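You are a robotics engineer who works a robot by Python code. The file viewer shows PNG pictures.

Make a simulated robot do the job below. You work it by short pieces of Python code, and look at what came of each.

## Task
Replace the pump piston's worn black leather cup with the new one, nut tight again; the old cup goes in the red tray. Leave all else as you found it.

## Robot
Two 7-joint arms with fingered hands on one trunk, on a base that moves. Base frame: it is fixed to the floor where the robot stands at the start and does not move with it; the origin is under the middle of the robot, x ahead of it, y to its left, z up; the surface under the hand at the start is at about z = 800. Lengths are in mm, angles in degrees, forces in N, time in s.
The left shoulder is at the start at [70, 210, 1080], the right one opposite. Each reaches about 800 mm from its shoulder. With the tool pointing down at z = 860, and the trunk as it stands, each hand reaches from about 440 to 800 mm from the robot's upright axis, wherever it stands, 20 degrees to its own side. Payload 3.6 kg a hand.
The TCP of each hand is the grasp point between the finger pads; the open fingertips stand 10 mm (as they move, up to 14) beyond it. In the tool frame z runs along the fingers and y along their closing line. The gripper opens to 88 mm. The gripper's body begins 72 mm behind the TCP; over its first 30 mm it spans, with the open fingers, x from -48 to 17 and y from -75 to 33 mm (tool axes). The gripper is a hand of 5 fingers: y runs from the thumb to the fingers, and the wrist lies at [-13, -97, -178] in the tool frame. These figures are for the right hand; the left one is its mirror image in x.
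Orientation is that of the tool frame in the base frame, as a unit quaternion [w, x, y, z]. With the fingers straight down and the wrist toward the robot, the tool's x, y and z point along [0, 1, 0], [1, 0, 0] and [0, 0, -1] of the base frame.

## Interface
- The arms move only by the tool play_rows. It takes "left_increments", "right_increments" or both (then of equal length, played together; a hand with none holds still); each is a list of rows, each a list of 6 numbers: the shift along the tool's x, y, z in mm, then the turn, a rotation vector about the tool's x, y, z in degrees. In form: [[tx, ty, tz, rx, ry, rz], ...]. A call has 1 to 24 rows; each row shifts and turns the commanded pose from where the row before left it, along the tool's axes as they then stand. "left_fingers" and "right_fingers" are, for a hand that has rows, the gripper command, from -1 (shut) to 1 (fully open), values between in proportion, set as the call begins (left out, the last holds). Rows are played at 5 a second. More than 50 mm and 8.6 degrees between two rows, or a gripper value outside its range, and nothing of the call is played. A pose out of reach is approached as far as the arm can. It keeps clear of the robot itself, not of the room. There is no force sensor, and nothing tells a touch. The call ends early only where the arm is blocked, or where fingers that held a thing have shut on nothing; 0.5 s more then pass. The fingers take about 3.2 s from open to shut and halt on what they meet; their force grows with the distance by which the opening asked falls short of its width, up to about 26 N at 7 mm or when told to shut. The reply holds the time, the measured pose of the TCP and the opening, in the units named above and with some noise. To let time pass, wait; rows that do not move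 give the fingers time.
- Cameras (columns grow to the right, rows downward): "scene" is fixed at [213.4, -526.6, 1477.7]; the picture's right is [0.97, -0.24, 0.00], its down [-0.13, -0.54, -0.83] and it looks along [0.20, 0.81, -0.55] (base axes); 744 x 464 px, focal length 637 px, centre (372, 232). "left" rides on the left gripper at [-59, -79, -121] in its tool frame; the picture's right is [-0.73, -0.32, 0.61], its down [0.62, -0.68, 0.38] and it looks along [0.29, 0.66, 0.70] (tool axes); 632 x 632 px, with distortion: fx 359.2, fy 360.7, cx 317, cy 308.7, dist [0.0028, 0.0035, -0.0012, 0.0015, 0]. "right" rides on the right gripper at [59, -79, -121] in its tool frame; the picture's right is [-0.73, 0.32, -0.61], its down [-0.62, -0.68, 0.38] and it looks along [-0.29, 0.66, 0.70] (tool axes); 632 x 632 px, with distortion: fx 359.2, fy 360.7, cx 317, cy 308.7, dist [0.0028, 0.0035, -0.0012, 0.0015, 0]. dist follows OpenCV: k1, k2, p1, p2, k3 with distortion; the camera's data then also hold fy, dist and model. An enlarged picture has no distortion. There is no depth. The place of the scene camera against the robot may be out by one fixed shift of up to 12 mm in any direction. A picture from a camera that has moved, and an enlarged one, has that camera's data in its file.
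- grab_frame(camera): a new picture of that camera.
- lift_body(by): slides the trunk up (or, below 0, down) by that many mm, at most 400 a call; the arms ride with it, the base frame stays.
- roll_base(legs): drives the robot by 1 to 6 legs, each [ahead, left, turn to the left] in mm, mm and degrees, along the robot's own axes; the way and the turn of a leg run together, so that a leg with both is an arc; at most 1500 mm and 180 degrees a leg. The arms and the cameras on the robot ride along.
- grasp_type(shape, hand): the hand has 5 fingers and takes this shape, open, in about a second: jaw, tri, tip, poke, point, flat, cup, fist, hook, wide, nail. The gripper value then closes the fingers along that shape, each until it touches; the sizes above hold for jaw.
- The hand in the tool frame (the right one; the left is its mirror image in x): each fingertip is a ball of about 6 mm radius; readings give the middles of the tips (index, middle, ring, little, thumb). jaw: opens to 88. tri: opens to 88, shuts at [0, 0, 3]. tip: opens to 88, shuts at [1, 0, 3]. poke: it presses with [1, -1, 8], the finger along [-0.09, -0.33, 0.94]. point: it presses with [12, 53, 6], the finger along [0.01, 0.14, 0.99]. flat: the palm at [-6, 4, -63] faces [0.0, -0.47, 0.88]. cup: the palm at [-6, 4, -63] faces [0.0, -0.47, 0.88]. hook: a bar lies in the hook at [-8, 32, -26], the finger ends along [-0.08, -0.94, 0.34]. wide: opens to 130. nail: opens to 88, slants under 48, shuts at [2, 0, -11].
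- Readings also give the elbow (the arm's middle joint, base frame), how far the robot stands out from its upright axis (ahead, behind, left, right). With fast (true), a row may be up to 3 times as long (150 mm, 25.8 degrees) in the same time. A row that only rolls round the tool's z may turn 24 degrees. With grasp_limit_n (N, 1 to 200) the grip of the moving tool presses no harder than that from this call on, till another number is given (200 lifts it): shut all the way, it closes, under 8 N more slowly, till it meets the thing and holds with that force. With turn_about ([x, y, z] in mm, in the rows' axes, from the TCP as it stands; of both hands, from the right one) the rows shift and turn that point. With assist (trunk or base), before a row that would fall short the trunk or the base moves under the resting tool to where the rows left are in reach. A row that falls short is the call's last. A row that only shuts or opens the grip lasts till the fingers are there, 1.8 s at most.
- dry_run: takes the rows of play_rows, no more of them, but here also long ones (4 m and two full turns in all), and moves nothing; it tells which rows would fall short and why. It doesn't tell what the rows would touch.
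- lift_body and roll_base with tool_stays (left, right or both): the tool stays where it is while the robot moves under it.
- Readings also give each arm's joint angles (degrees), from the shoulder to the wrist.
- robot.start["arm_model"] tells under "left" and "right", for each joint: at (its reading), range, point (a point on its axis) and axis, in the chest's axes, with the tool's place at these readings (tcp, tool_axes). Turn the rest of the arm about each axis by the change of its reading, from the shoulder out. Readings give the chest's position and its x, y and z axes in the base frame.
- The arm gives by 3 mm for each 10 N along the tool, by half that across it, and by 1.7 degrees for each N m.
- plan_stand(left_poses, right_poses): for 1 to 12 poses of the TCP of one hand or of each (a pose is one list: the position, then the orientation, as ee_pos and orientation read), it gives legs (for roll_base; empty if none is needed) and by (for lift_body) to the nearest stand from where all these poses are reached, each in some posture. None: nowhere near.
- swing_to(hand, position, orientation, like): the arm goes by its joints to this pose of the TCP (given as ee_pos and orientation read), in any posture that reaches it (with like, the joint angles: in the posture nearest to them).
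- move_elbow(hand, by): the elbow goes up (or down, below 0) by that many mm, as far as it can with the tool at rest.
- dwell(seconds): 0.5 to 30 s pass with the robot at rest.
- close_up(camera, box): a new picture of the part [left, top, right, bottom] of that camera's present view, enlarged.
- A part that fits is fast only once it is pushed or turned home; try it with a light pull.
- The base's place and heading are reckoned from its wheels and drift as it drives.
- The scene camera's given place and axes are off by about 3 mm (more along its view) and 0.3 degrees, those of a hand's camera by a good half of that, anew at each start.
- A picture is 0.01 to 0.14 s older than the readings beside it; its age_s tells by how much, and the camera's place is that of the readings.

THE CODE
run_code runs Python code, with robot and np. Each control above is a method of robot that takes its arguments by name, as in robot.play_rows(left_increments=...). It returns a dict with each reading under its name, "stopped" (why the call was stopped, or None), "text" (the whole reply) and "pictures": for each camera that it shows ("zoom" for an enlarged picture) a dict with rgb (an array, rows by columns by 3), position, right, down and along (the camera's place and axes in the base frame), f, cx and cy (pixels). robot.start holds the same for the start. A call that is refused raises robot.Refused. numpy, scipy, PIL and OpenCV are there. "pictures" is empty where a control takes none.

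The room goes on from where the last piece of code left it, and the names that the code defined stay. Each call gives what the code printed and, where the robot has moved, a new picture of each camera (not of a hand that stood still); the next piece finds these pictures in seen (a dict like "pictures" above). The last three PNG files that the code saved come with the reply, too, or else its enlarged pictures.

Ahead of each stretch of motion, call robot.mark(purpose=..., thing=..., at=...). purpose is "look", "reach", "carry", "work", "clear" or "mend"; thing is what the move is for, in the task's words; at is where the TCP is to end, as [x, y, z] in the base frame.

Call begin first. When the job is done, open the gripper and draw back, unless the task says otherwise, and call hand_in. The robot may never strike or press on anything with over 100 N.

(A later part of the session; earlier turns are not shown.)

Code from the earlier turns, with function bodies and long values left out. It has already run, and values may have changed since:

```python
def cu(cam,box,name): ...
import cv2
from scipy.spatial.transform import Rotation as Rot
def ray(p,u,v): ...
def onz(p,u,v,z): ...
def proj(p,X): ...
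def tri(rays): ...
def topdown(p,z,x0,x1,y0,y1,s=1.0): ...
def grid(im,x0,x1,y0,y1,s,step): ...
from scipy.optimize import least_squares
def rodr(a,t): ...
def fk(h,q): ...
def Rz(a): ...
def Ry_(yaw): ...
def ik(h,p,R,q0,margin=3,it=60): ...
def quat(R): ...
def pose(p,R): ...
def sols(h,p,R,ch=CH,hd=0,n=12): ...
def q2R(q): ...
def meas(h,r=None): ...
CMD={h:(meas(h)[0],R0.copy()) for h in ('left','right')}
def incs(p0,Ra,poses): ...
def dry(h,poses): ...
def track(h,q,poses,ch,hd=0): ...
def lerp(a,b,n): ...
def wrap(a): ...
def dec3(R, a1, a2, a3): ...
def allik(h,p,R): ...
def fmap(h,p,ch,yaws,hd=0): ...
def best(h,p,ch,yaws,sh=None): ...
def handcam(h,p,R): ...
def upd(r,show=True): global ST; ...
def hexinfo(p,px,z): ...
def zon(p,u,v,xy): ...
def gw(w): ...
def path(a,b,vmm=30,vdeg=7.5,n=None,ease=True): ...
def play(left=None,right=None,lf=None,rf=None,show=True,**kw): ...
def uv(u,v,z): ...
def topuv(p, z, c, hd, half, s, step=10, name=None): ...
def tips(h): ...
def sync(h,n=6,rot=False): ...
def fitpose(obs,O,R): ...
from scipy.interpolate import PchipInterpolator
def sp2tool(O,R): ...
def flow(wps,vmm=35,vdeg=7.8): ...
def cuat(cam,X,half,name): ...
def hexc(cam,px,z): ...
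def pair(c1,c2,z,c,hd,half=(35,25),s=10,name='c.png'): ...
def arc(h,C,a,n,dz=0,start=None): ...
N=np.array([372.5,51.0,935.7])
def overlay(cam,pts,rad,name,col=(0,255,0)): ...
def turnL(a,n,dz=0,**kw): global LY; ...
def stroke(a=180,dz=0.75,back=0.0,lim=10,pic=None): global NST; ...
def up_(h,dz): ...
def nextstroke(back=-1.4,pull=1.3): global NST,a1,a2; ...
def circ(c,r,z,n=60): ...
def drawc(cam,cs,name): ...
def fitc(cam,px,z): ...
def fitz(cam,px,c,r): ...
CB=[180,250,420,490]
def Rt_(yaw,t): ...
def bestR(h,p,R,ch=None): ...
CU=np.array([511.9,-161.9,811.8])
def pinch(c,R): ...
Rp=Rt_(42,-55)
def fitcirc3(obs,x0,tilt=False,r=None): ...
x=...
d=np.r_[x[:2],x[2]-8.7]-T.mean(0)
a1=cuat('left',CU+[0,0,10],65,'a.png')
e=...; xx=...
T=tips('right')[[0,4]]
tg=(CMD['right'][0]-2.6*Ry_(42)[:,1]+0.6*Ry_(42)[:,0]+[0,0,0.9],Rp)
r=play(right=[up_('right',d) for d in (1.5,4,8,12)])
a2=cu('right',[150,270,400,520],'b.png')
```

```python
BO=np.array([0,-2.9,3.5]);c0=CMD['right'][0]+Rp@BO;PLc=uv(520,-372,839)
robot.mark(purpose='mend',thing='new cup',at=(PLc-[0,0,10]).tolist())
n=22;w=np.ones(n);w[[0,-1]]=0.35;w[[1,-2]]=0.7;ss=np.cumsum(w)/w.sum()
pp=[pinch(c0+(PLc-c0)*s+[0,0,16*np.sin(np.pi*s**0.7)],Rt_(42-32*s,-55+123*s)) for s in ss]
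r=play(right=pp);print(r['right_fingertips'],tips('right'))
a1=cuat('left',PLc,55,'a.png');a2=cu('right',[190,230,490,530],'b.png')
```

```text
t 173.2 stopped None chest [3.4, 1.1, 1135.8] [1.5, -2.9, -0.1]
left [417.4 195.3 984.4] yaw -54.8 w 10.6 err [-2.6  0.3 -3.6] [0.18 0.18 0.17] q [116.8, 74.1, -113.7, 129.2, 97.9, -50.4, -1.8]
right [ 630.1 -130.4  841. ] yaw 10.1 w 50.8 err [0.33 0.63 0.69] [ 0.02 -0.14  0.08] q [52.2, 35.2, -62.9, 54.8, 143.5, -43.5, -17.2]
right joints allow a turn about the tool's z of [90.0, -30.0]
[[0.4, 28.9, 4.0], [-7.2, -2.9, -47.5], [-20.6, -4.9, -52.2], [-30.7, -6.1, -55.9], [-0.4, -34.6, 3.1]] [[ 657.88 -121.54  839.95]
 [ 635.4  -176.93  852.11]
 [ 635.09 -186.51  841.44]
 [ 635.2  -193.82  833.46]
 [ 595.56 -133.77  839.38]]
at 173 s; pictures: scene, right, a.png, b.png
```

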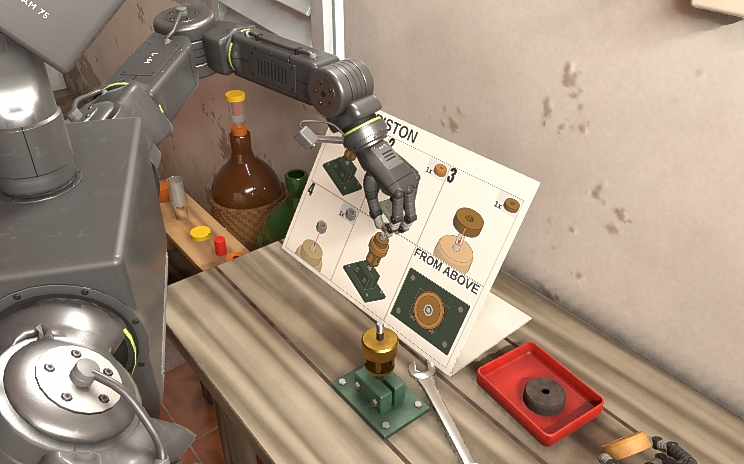

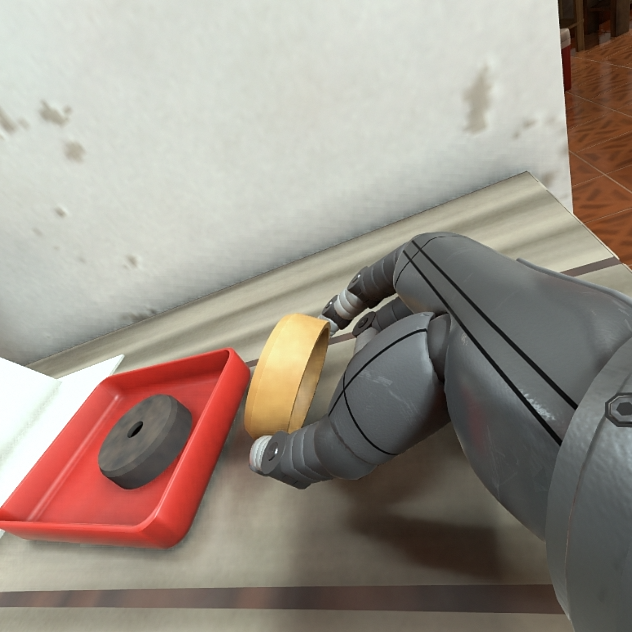

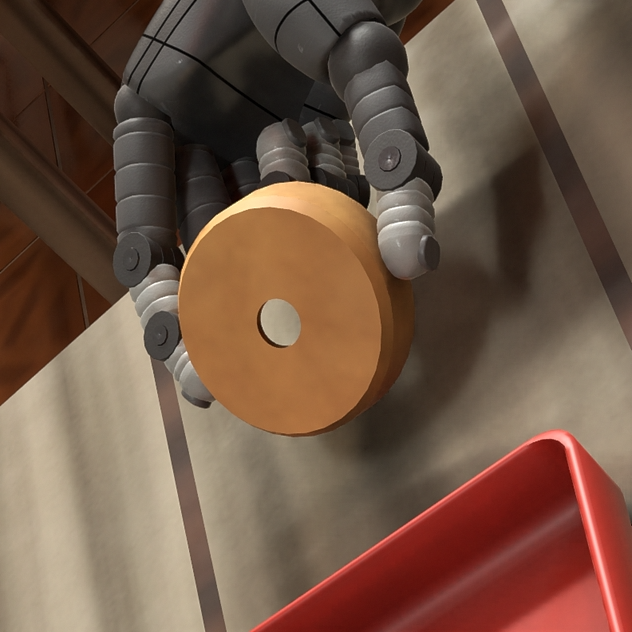

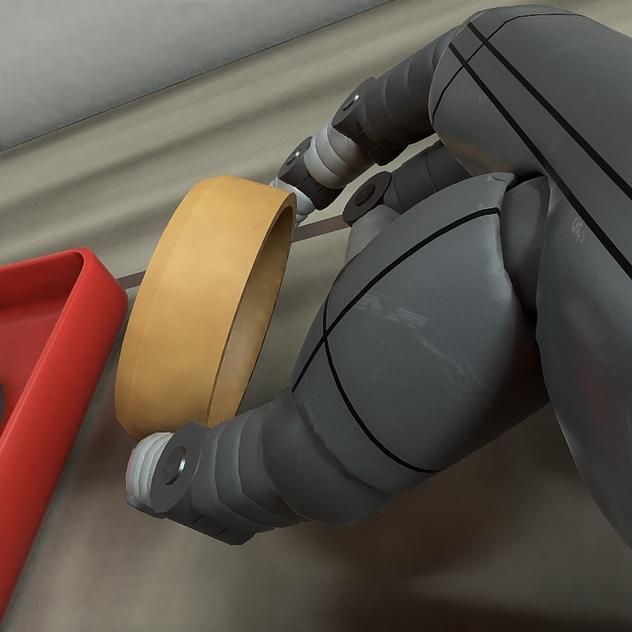

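```python
nn=-Rt_(10,68)@Rp.T@[0,0,1];print('expected closed-face normal',nn)
def fitcup(obs,c,nn):
    e1=np.cross(nn,[0.3,1,0.1]);e1/=np.linalg.norm(e1);e2=np.cross(nn,e1);t=np.linspace(0,2*np.pi,721)
    def f(x):
        n=nn+x[3]*e1+x[4]*e2;n/=np.linalg.norm(n);a=np.cross(n,e2);a/=np.linalg.norm(a);b=np.cross(n,a);res=[]
        for cam,rr,dd,px in obs:
            Cc=c+x[:3]-dd*n+rr*(np.outer(np.cos(t),a)+np.outer(np.sin(t),b));Pp=proj(cam,Cc).astype('f4');sc=np.linalg.norm(c-cam['position'])/cam['f']
            res+=[cv2.pointPolygonTest(Pp.reshape(-1,1,2),(float(u),float(v)),True)*sc for u,v in px]
        return np.array(res)
    st=np.array([.02,.02,.02,.002,.002])
    s=least_squares(f,np.zeros(5),jac=lambda x:np.array([(f(x+st*e)-f(x-st*e))/(2*st@e) for e in np.eye(5)]).T)
    n=nn+s.x[3]*e1+s.x[4]*e2;return c+s.x[:3],n/np.linalg.norm(n),np.abs(s.fun).max()
c,n_,e=fitcup([(a1,25.5,0,[(179,300),(265,207),(381,335),(295,435),(340,243),(220,400),(200,238),(355,408)]),(a2,27.7,19.7,[(293,195),(262,245),(225,350),(207,420),(275,310),(238,410)])],PLc+10*nn,nn)
print(c,n_,e,'turned',180-np.degrees(np.arccos(n_[2])));low=(c-19.7*n_)[2]-27.7*np.sqrt(1-n_[2]**2);print('lowest',low)
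```

```text
expected closed-face normal [-0.15  0.83  0.54]
[ 628.23 -118.89  849.11] [-0.16  0.83  0.53] 0.9783675758053483 turned 122.2210080298793
lowest 815.170402436594
at 173 s; pictures: none, as the robot has not moved
```

```python
p0,Rc=CMD['right'];x0=Ry_(10)[:,0]
r=play(right=[(p0+[0,0,-a]-b*x0,Rc) for a,b in ((4,0),(9,0),(12.5,0),(14,2),(14.8,5),(15.5,8))]);print(r['right_fingertips'])
a1=cuat('left',PLc-[0,0,10],55,'a.png');a2=cu('right',[190,230,490,530],'b.png')
```

```text
t 174.9 stopped None chest [4.1, 0.6, 1133.9] [1.5, -2.9, -0.1]
left [417.3 195.6 984.4] yaw -54.7 w 10.6 err [-2.7  0.6 -3.6] [0.18 0.18 0.28] q [116.8, 74.1, -113.7, 129.1, 98.0, -50.4, -1.8]
right [ 631.9 -139.4  826. ] yaw 10.0 w 50.8 err [ 0.74 -0.49  1.19] [-0.04 -0.22  0.04] q [49.6, 32.4, -56.8, 49.7, 138.9, -47.5, -18.6]
right joints allow a turn about the tool's z of [90.0, -20.0]
[[0.4, 28.9, 4.0], [-7.2, -2.9, -47.5], [-20.6, -4.9, -52.2], [-30.4, -5.9, -56.8], [-0.4, -34.6, 3.1]]
at 175 s; pictures: scene, right, a.png, b.png
```

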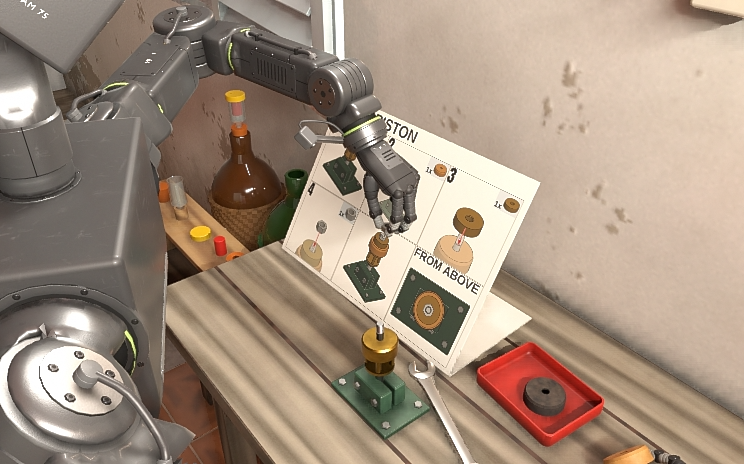

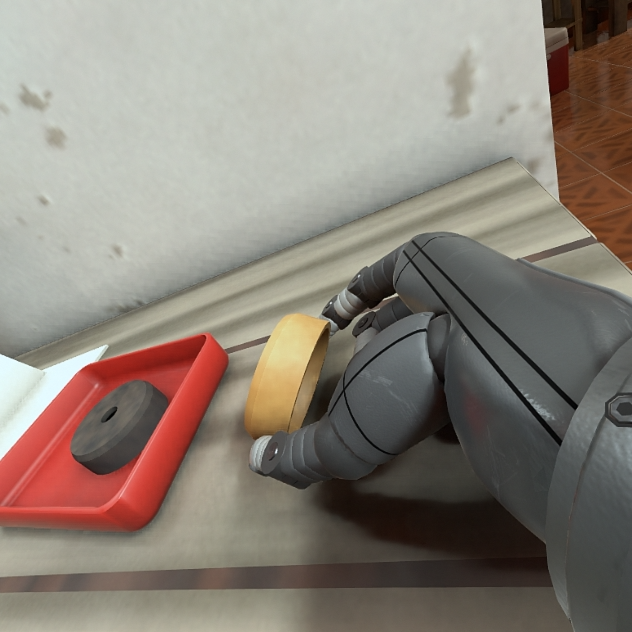

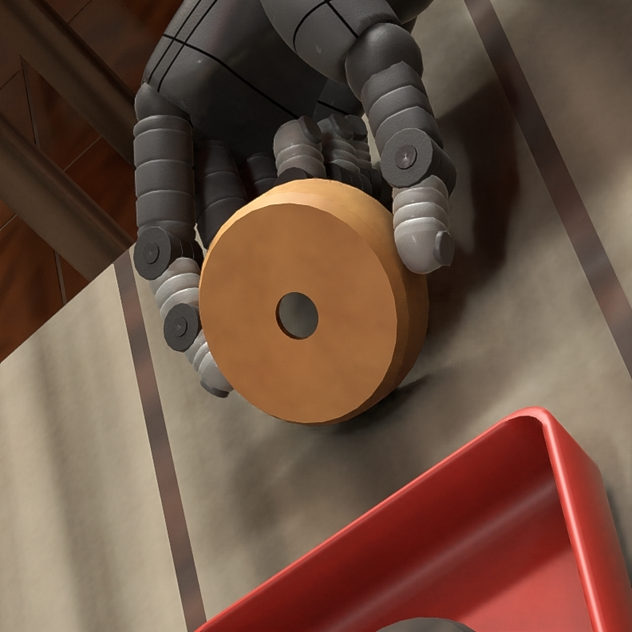

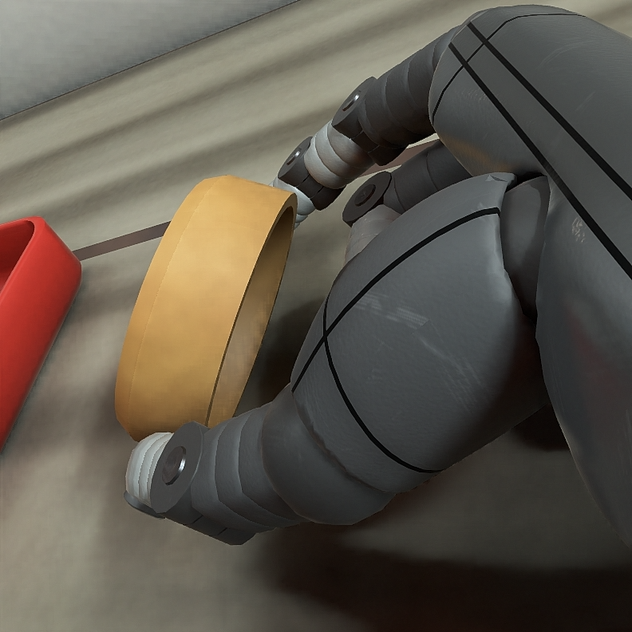

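```python
p0,Rc=CMD['right']
play(right=[(p0+[0,0,-a]-b*x0,Rc) for a,b in ((1.2,2),(2.0,5))],show=False)
a2=cu('right',[190,230,490,530],'c.png')
r=play(right=[CMD['right']],rf=gw(74))
a1=cuat('left',PLc-[0,20,15],55,'a.png');a2=cu('right',[190,230,490,530],'b.png')
```

```text
t 177.4 stopped None chest [2.3, -0.4, 1135.3] [1.5, -2.9, -0.1]
left [418.7 195.2 985.3] yaw -54.8 w 10.6 err [-1.3  0.2 -2.7] [0.18 0.18 0.17] q [116.8, 74.0, -113.7, 129.0, 98.0, -50.4, -1.8]
right [ 633.4 -145.5  823.6] yaw 9.8 w 75.6 err [ 1.37 -1.67  0.79] [-0.36 -0.4  -0.17] q [49.7, 32.5, -56.4, 48.7, 138.8, -48.2, -19.1]
right joints allow a turn about the tool's z of [90.0, -20.0]
at 177 s; pictures: scene, right, c.png, a.png, b.png
```

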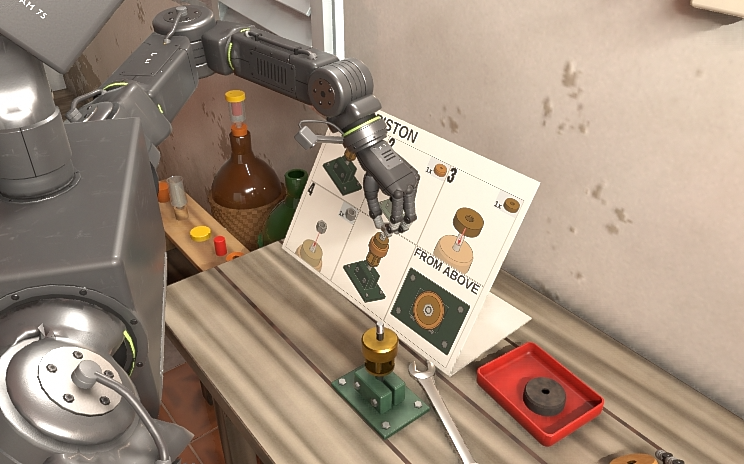

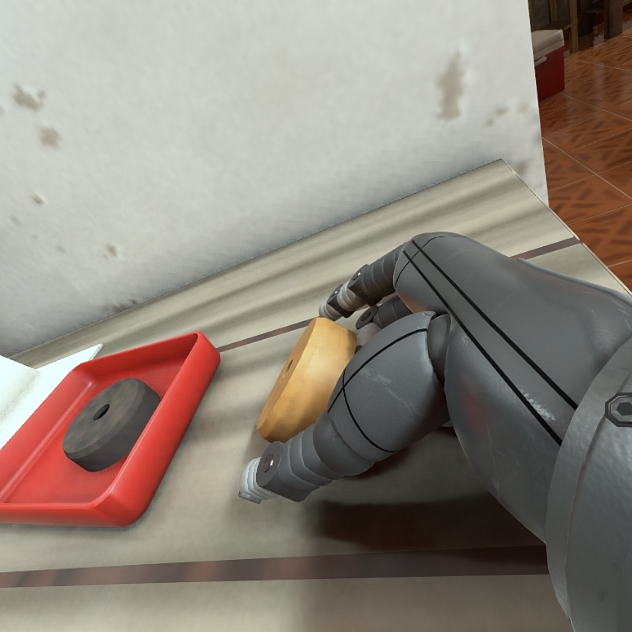

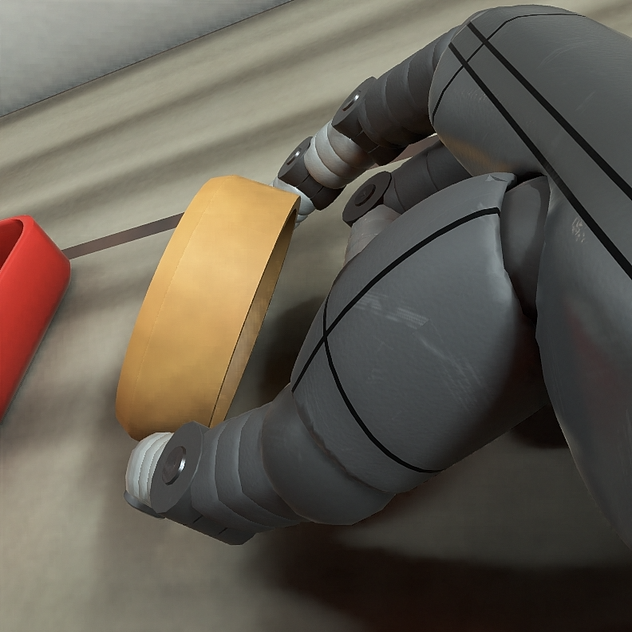

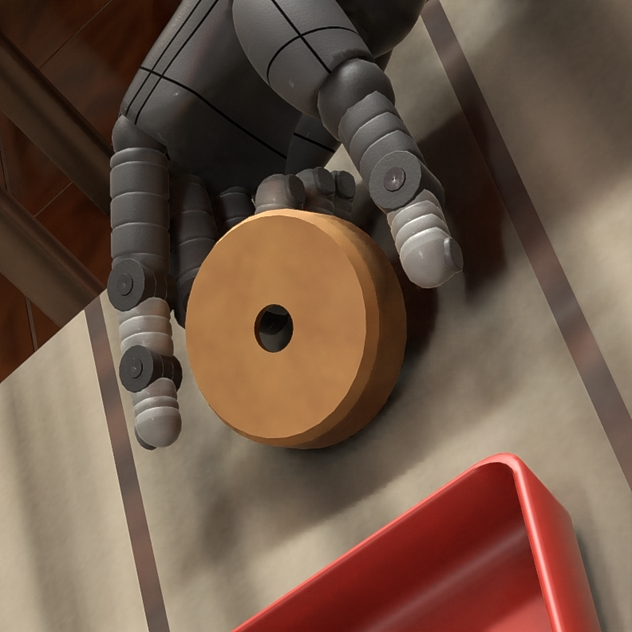

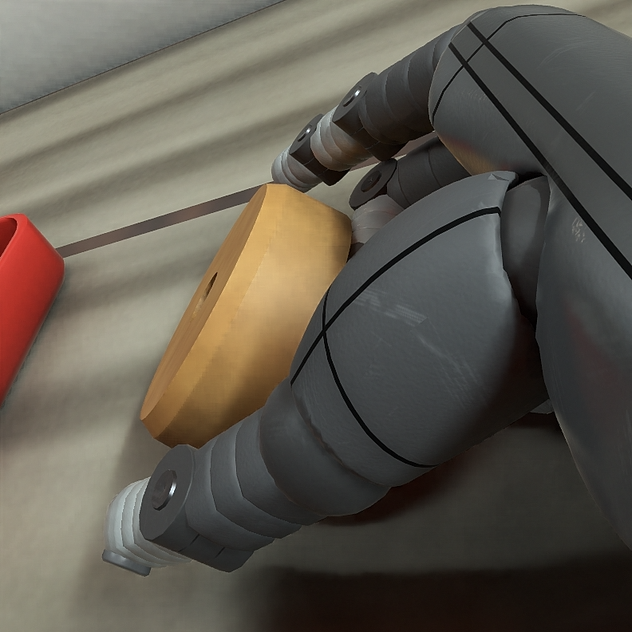

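```python
p0,Rc=CMD['right']
r=play(right=[(p0+[0,0,a]-b*x0,Rc) for a,b in ((0.3,3),(0.6,9),(1,16),(2,23),(4,28))])
a1=cuat('left',PLc-[0,20,15],55,'a.png')
```

```text
t 179.1 stopped None chest [2.9, -0.4, 1134.6] [1.5, -2.9, -0.1]
left [417.6 196.1 984.4] yaw -54.8 w 9.9 err [-2.4  1.1 -3.6] [0.18 0.18 0.17] q [116.9, 74.1, -113.6, 129.1, 98.0, -50.5, -1.8]
right [ 639.6 -172.8  826.8] yaw 10.2 w 75.6 err [ 2.71 -1.39 -0.01] [-0.03 -0.31  0.17] q [51.2, 31.9, -54.6, 42.1, 139.2, -54.1, -21.4]
right joints allow a turn about the tool's z of [80.0, -10.0]
at 179 s; pictures: scene, right, a.png
```

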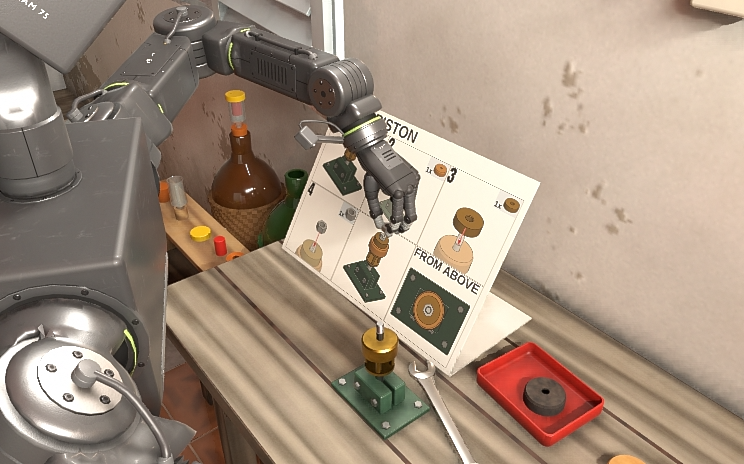

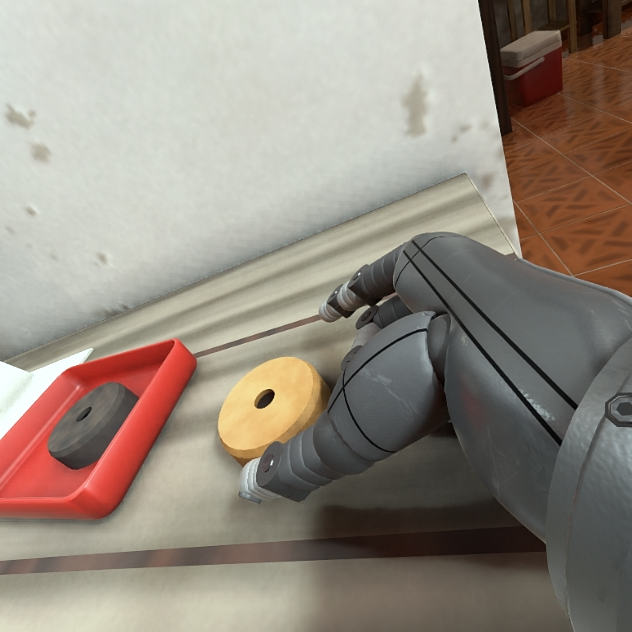

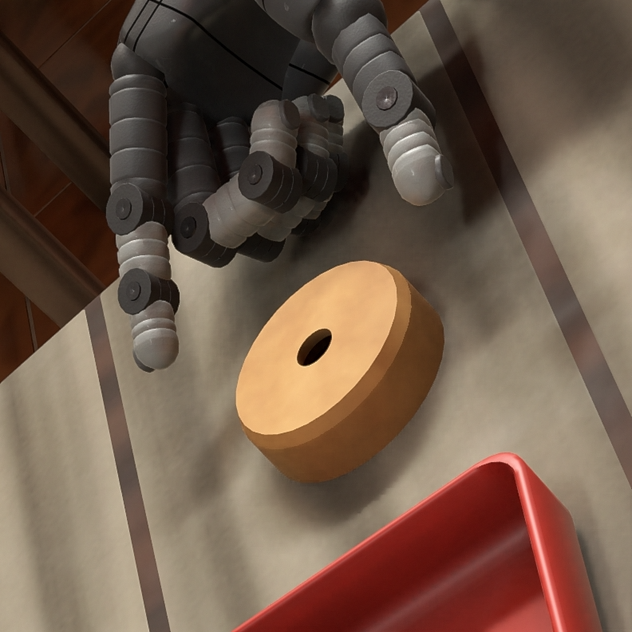

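```python
NC,e=tri([ray(a1,314,347),ray(seen['right'],264.5,398.5)]);print(NC,e)
robot.mark(purpose='mend',thing='new cup',at=(NC-[0,0,8]).tolist())
tg=(np.r_[NC[:2],846.],Ry_(30))
mid=path(CMD['right'],tg,n=4,ease=False)[0]
r=play(right=flow([CMD['right'],(mid[0]+[0,0,12],mid[1]),tg]),show=False)
r=upd(robot.grasp_type(shape='tri',hand='right'))
a2=cu('right',[150,270,390,510],'b.png');a1=cuat('left',NC+[0,0,12],45,'a.png')
```

```text
[ 631.06 -145.79  818.12] [0.4518595721857751, 0.4518595721857383]
t 183.0 stopped None chest [3.1, -0.3, 1134.3] [1.5, -2.9, -0.1]
left [417.6 196.3 984.3] yaw -54.8 w 9.9 err [-2.4  1.3 -3.7] [0.18 0.18 0.17] q [116.9, 74.1, -113.6, 129.2, 98.0, -50.5, -1.8]
right [ 633.3 -147.3  845.3] yaw 30.0 w 80.4 err [ 2.24 -1.51 -0.7 ] [-0.16 -0.04 -0.  ] q [80.7, 38.4, -95.6, 80.5, 72.5, -41.8, 19.4]
at 183 s; pictures: scene, right, b.png, a.png
```

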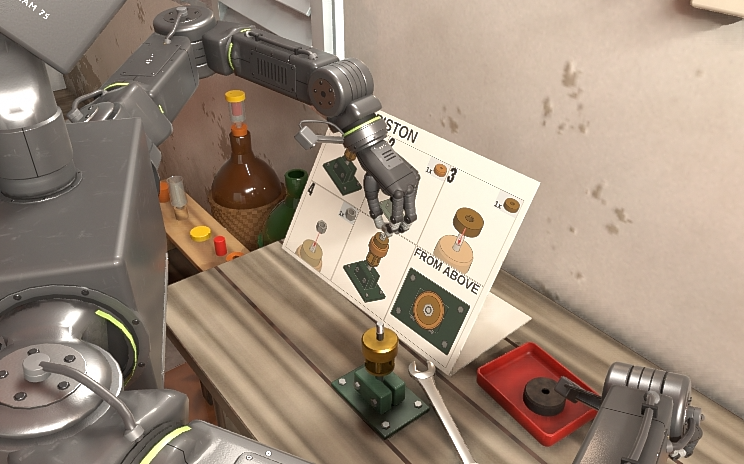

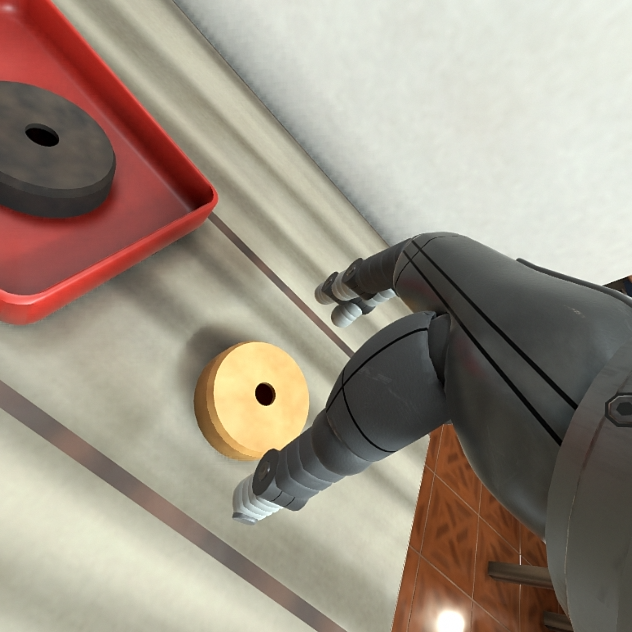

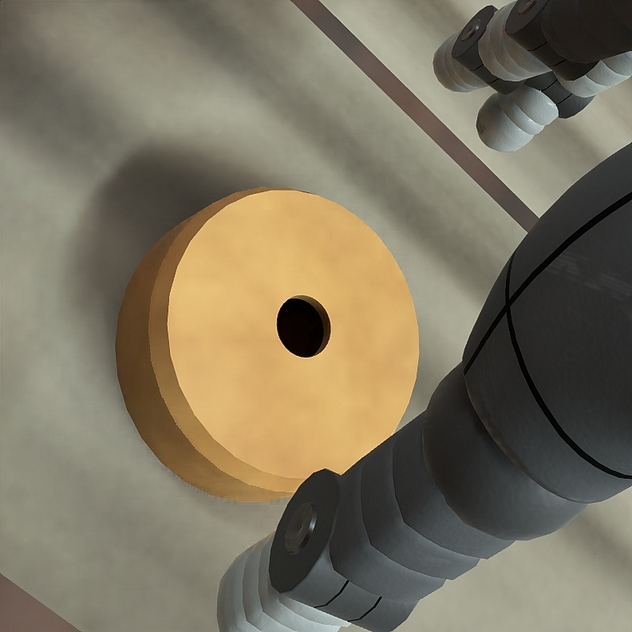

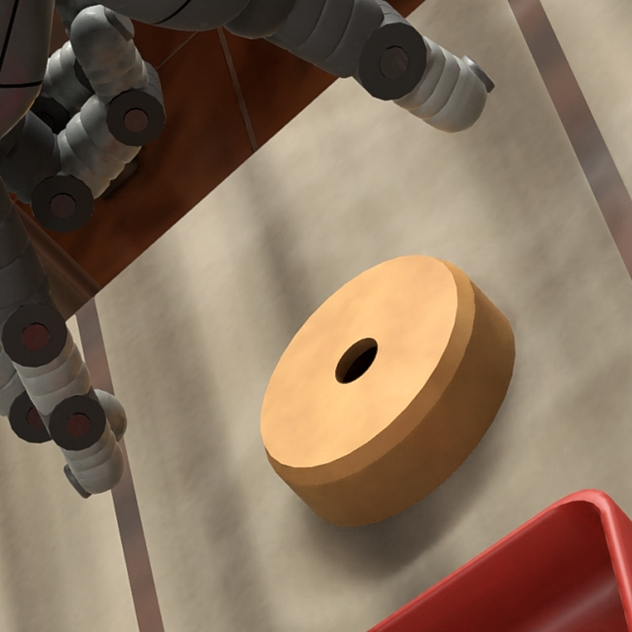

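```python
NC,e=tri([ray(a1,356.5,360.5),ray(a2,303.5,326)]);print(NC,e,fitc(a2,[(167,320),(270,188),(419,335),(290,479),(198,218),(195,425),(380,235)],NC[2]))
NC=onz(a2,303.5,326,819.3)
d=NC+[0,0,-7.0]-meas('right')[0];print(d)
r=play(right=path(CMD['right'],(CMD['right'][0]+d,CMD['right'][1]),vmm=10),rf=gw(64),show=False)
r=play(right=[CMD['right']],rf=-1,grasp_limit_n=5);print(r['right_fingertips'])
a2=cu('right',CB,'a.png')
r=play(right=[up_('right',d) for d in (1,3,7,12,16)]);print(r['right_fingertips'])
a2=cu('right',CB,'b.png');a1=cuat('left',NC+[0,0,12],45,'c.png')
```

```text
[ 631.16 -146.06  817.77] [0.47489207896192676, 0.47489207896216723] [ 630.6  -145.81   26.28]
[ -3.66   1.23 -33.  ]
t 186.5 stopped None chest [3.1, -0.2, 1134.3] [1.5, -2.9, -0.1]
left [417.6 196.3 984.3] yaw -54.8 w 11.6 err [-2.4  1.3 -3.7] [0.18 0.18 0.17] q [116.9, 74.1, -113.6, 129.2, 98.0, -50.5, -1.8]
right [ 629.1 -145.3  813.5] yaw 30.0 w 51.5 err [ 1.7  -0.75  0.5 ] [-0.16 -0.04 -0.  ] q [77.1, 37.4, -96.0, 78.7, 69.7, -38.7, 20.2]
right joints allow a turn about the tool's z of [110.0, -60.0]
[[6.8, 30.7, 3.7], [-7.6, 31.0, 3.1], [-20.6, -6.1, -50.7], [-29.7, -6.6, -55.9], [-0.6, -32.2, 3.2]]
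t 188.2 stopped None chest [3.2, -0.2, 1134.3] [1.5, -2.9, -0.1]
left [417.7 196.3 984.2] yaw -54.8 w 12.1 err [-2.3  1.3 -3.8] [0.18 0.18 0.17] q [116.9, 74.1, -113.6, 129.2, 98.0, -50.5, -1.8]
right [ 630.2 -145.1  830.2] yaw 30.0 w 51.5 err [ 2.8  -0.55  1.2 ] [-0.11 -0.2  -0.  ] q [78.6, 38.1, -95.3, 80.3, 70.3, -40.6, 20.3]
right joints allow a turn about the tool's z of [110.0, -60.0]
[[6.8, 30.7, 3.7], [-7.6, 31.0, 3.1], [-21.0, -4.7, -52.8], [-31.7, -6.5, -57.7], [-0.6, -32.2, 3.2]]
at 188 s; pictures: scene, right, a.png, b.png, c.png
```

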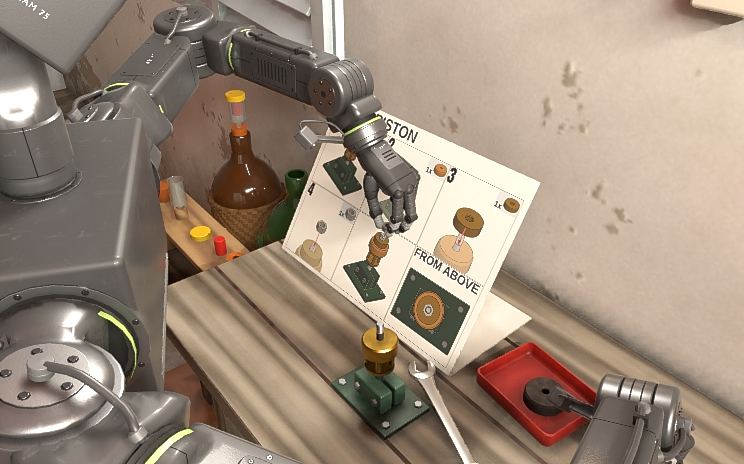

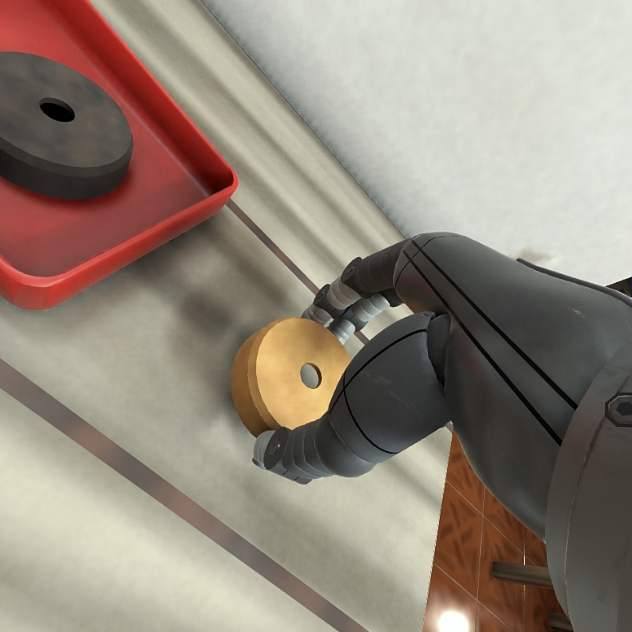

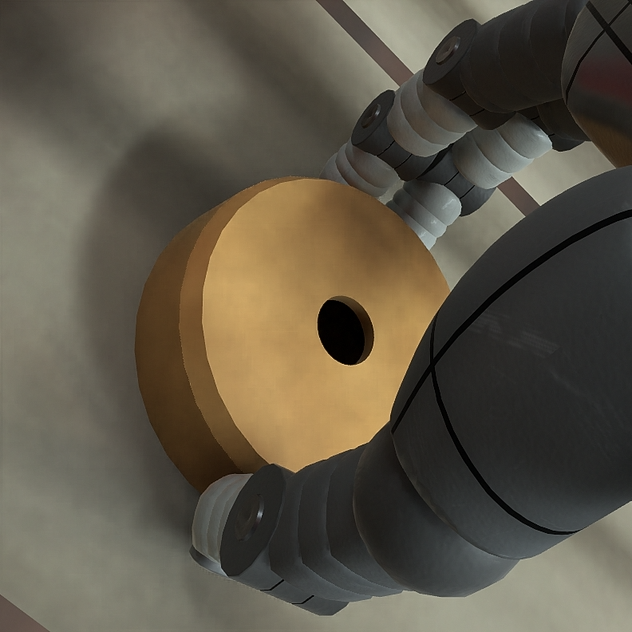

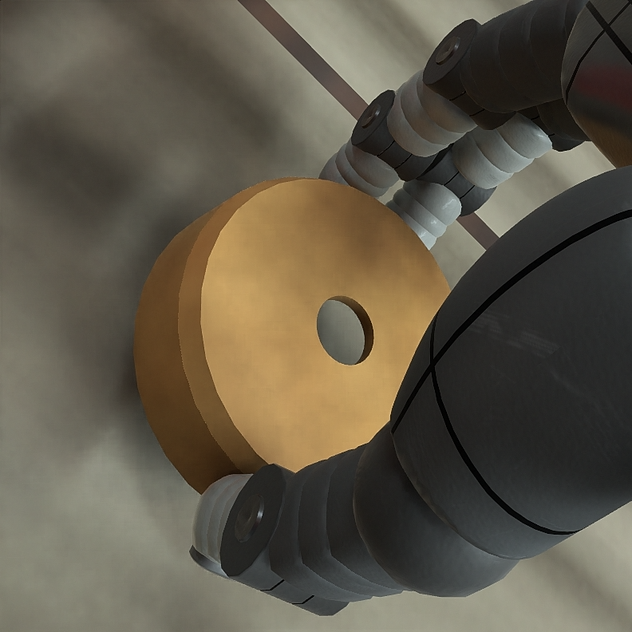

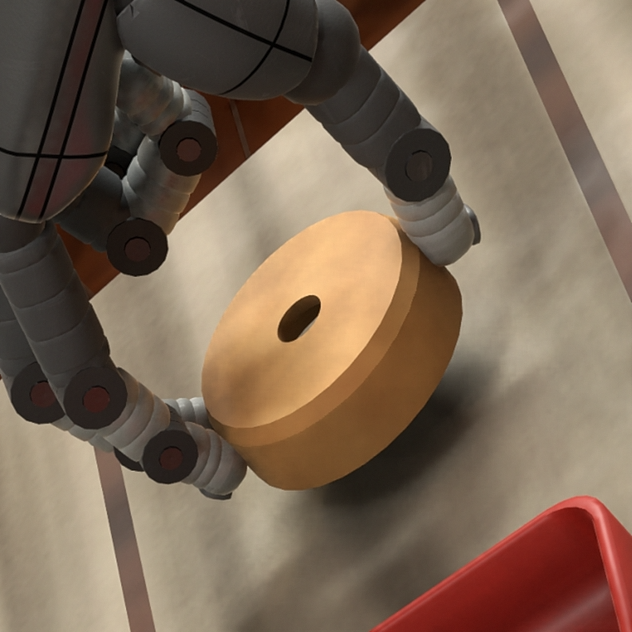

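```python
def flow(wps,vmm=35,vdeg=7.8,soft=False):
    Pp=np.array([w[0] for w in wps],float);Rl=[w[1] for w in wps]
    rv=[Rot.from_matrix(Rl[i+1]@Rl[i].T).as_rotvec() for i in range(len(wps)-1)]
    d=[max(np.linalg.norm(Pp[i+1]-Pp[i])/vmm,np.degrees(np.linalg.norm(rv[i]))/vdeg,1e-3) for i in range(len(rv))]
    s=np.r_[0,np.cumsum(d)];f=PchipInterpolator(s,Pp)
    ramp=[0.2,0.5,0.8] if soft else [0.4]
    n=max(2*len(ramp),int(np.ceil(s[-1]+2*(len(ramp)-sum(ramp)))));w=np.ones(n)
    w[:len(ramp)]=ramp;w[-len(ramp):]=ramp[::-1]
    out=[]
    for t in np.cumsum(w)/w.sum()*s[-1]:
        i=min(np.searchsorted(s,t-1e-9)-1,len(rv)-1);out.append((f(min(t,s[-1])),Rot.from_rotvec(rv[i]*min(1,(t-s[i])/d[i])).as_matrix()@Rl[i]))
    return out
tg=np.array([371.5,52.0,959])
robot.mark(purpose='carry',thing='new cup',at=(tg-[0,0,48]).tolist())
pp=flow([CMD['right'],(uv(450,-270,930),Ry_(45)),(tg+[12,-40,3],Ry_(58)),(tg,Ry_(60))],vmm=22,soft=True);print(len(pp))
r=play(right=pp);print(r['right_fingertips'])
a1=cuat('left',N+[0,0,8],90,'a.png');a2=cu('right',CB,'b.png');a3=cuat('scene',N+[0,0,5],40,'c.png')
```

```text
20
t 192.7 stopped None chest [2.1, 1.0, 1129.1] [1.5, -2.9, -0.1]
left [418.4 196.5 984.1] yaw -54.8 w 11.3 err [-1.6  1.5 -3.9] [0.18 0.18 0.17] q [117.4, 74.0, -113.2, 129.0, 98.8, -51.1, -1.9]
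right [371.2  52.5 959.4] yaw 59.9 w 50.1 err [-0.3  0.5  0.4] [-0.22  0.06 -0.13] q [92.9, 28.4, -91.1, 128.3, 66.0, -61.5, 46.9]
right joints allow a turn about the tool's z of [120.0, -120.0]
[[6.8, 30.7, 3.7], [-7.1, 30.3, 3.6], [-21.5, -3.6, -54.1], [-30.7, -4.6, -57.9], [-0.9, -33.1, 1.7]]
at 193 s; pictures: scene, right, a.png, b.png, c.png
```

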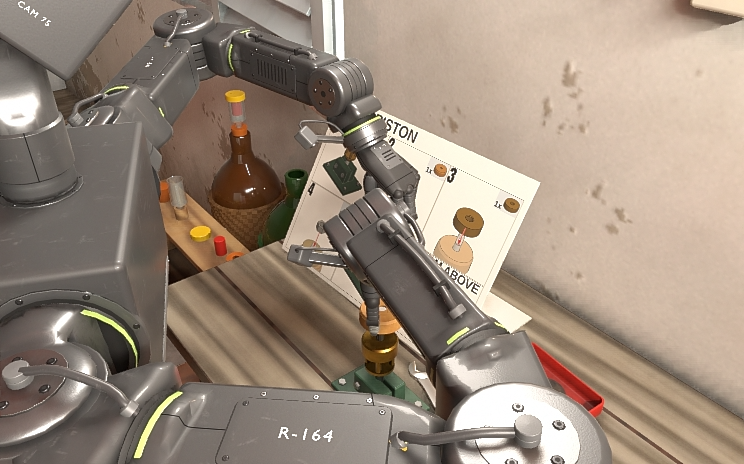

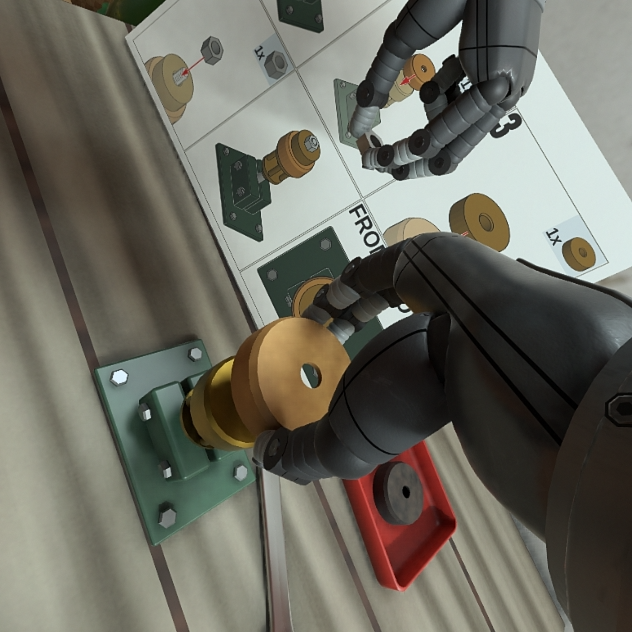

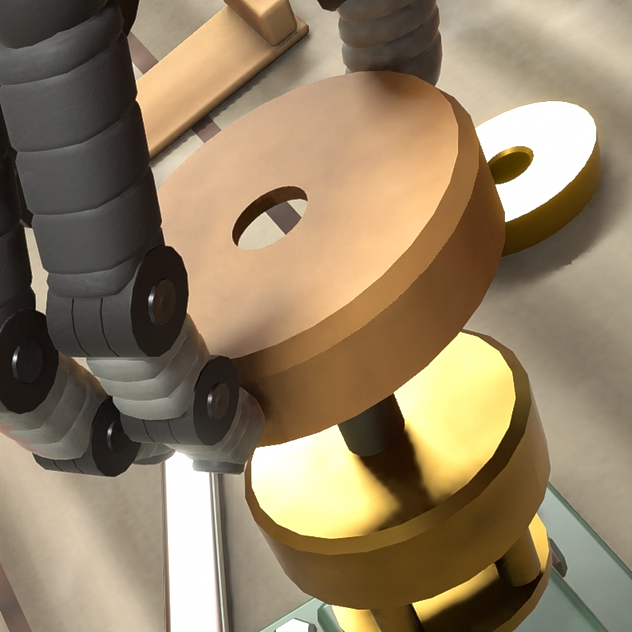

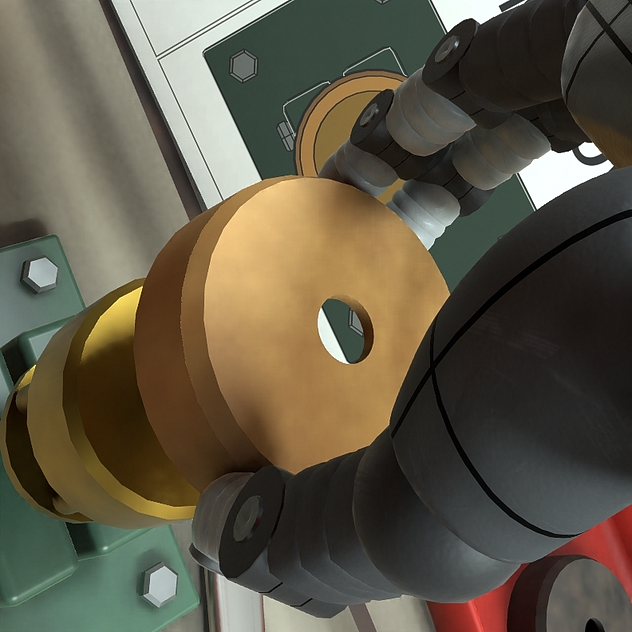

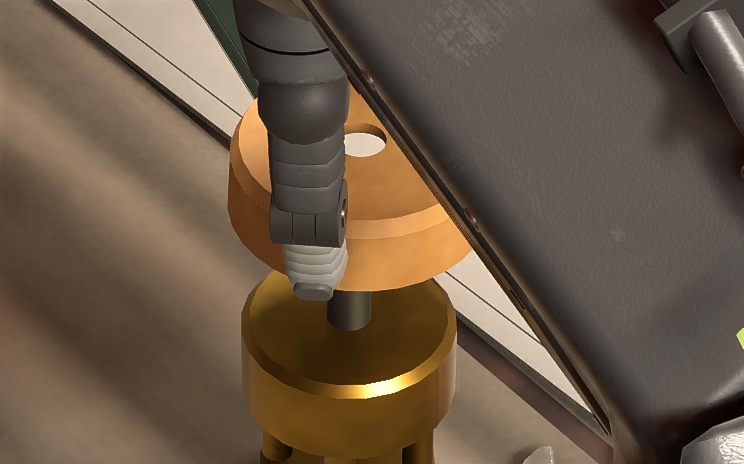

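```python
Hc,e=tri([ray(a1,270.5,217.5),ray(a2,345,329.5)]);print(Hc,e)
pl=[(252,465),(275,525),(340,541),(430,512),(495,450),(517,395),(500,350)];pr=[(80,400),(88,355),(110,312),(95,455),(125,487),(180,507)]
x,e=fitcirc3([(a1,pl),(a2,pr)],[372,51,914,22]);print(x[:4],e)
print(fitc(a1,pl,x[2]),fitc(a2,pr,x[2]))
c,n_,e=fitcup([(a1,25.5,0,[(390,70),(445,100),(459,150),(415,243),(330,313),(245,346),(230,125),(300,86)]),(a2,25.5,0,[(204,320),(220,232),(300,176),(380,200),(225,410),(440,278)])],Hc,np.array([0,0,1.]));print(c,n_,e)
print('scene',onz(a3,362,140,Hc[2]),onz(a3,349,318,x[2]))
```

```text
[372.78  50.43 964.94] [0.2214055890174239, 0.22140558901763882]
[371.5   51.57 914.28  21.89] 1.3789103588202223
[371.17  51.77  22.07] [371.28  50.8   21.06]
[372.47  50.22 965.35] [ 0. -0.  1.] 0.7304069289835696
scene [369.72  53.81 964.94] [367.28  53.96 914.28]
at 193 s; pictures: none, as the robot has not moved
```

```python
p0,Rc=CMD['right'];p1=p0+[-1.7,0.8,0]
r=play(right=[((p0+p1)/2-[0,0,3],Rc)]+[(p1-[0,0,d],Rc) for d in (9,16,21,23)])
a1=cuat('left',N+[0,0,4],60,'a.png');a2=cu('right',[250,315,370,435],'b.png');a3=cuat('scene',N+[0,0,0],30,'c.png')
```

```text
t 194.0 stopped None chest [2.1, 0.9, 1129.1] [1.5, -2.9, -0.1]
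left [418.4 196.5 984.1] yaw -54.8 w 11.3 err [-1.6  1.5 -3.9] [0.18 0.18 0.17] q [117.4, 74.0, -113.2, 129.0, 98.8, -51.1, -1.9]
right [369.5  51.5 936.1] yaw 60.0 w 50.1 err [-0.3 -1.3  0.1] [-0.22  0.06 -0.02] q [90.0, 28.3, -93.1, 128.6, 61.4, -60.6, 48.0]
right joints allow a turn about the tool's z of [120.0, -130.0]
at 194 s; pictures: scene, right, a.png, b.png, c.png
```

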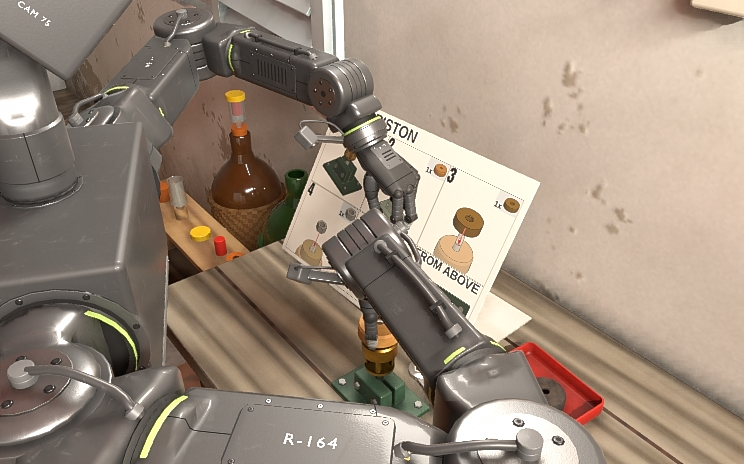

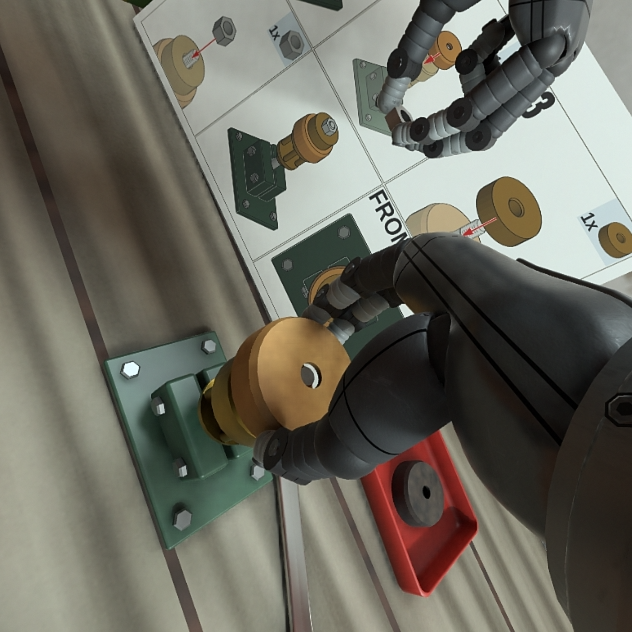

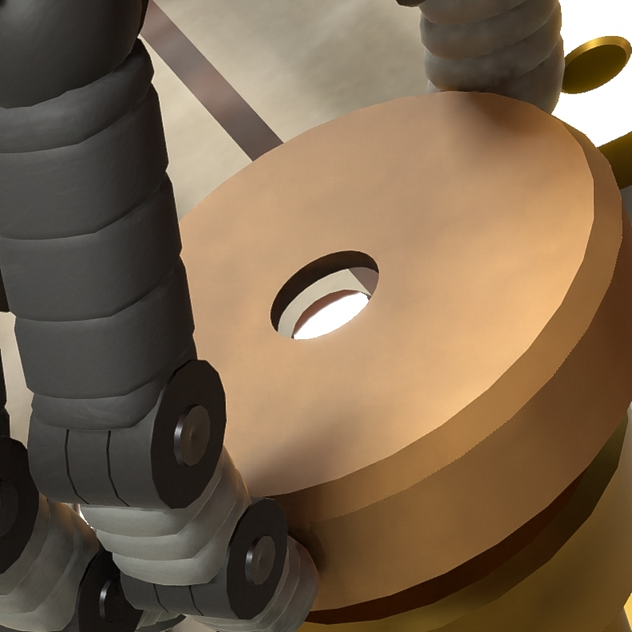

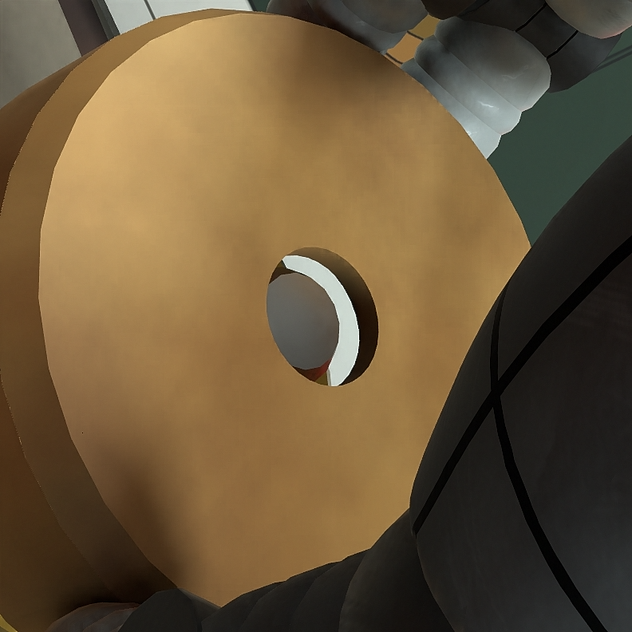

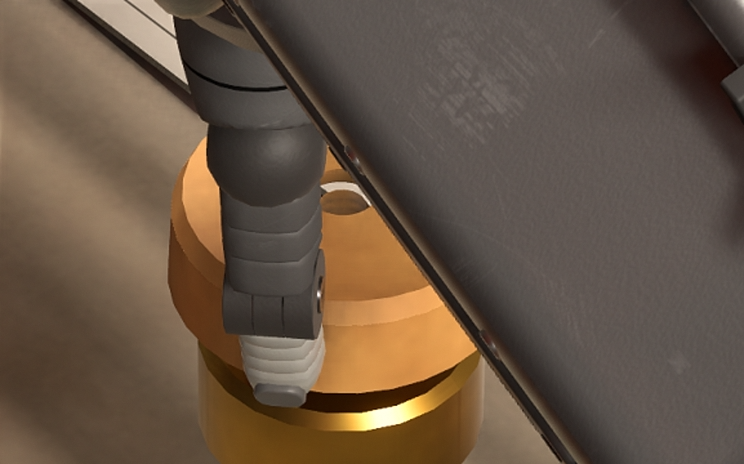

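```python
r=play(right=[up_('right',-d) for d in (2,5,8,11,15,19,22.5,25)]);print(r['right_fingertips'])
a1=cuat('left',N+[0,0,-15],80,'a.png');a2=cu('right',CB,'b.png')
```

```text
t 196.0 stopped None chest [2.2, 1.0, 1129.1] [1.5, -2.9, -0.1]
left [418.5 196.6 984. ] yaw -54.8 w 11.3 err [-1.5  1.6 -4. ] [0.18 0.18 0.17] q [117.4, 74.0, -113.2, 129.0, 98.8, -51.1, -1.9]
right [370.   52.3 911.6] yaw 60.0 w 50.2 err [ 0.2 -0.5  0.6] [-0.11  0.03 -0.02] q [86.8, 28.2, -95.2, 128.2, 56.7, -59.6, 48.5]
right joints allow a turn about the tool's z of [120.0, -140.0]
[[6.8, 30.7, 3.7], [-7.1, 30.3, 3.6], [-21.5, -3.6, -54.1], [-30.7, -4.6, -57.9], [-0.9, -33.1, 1.7]]
at 196 s; pictures: scene, right, a.png, b.png
```

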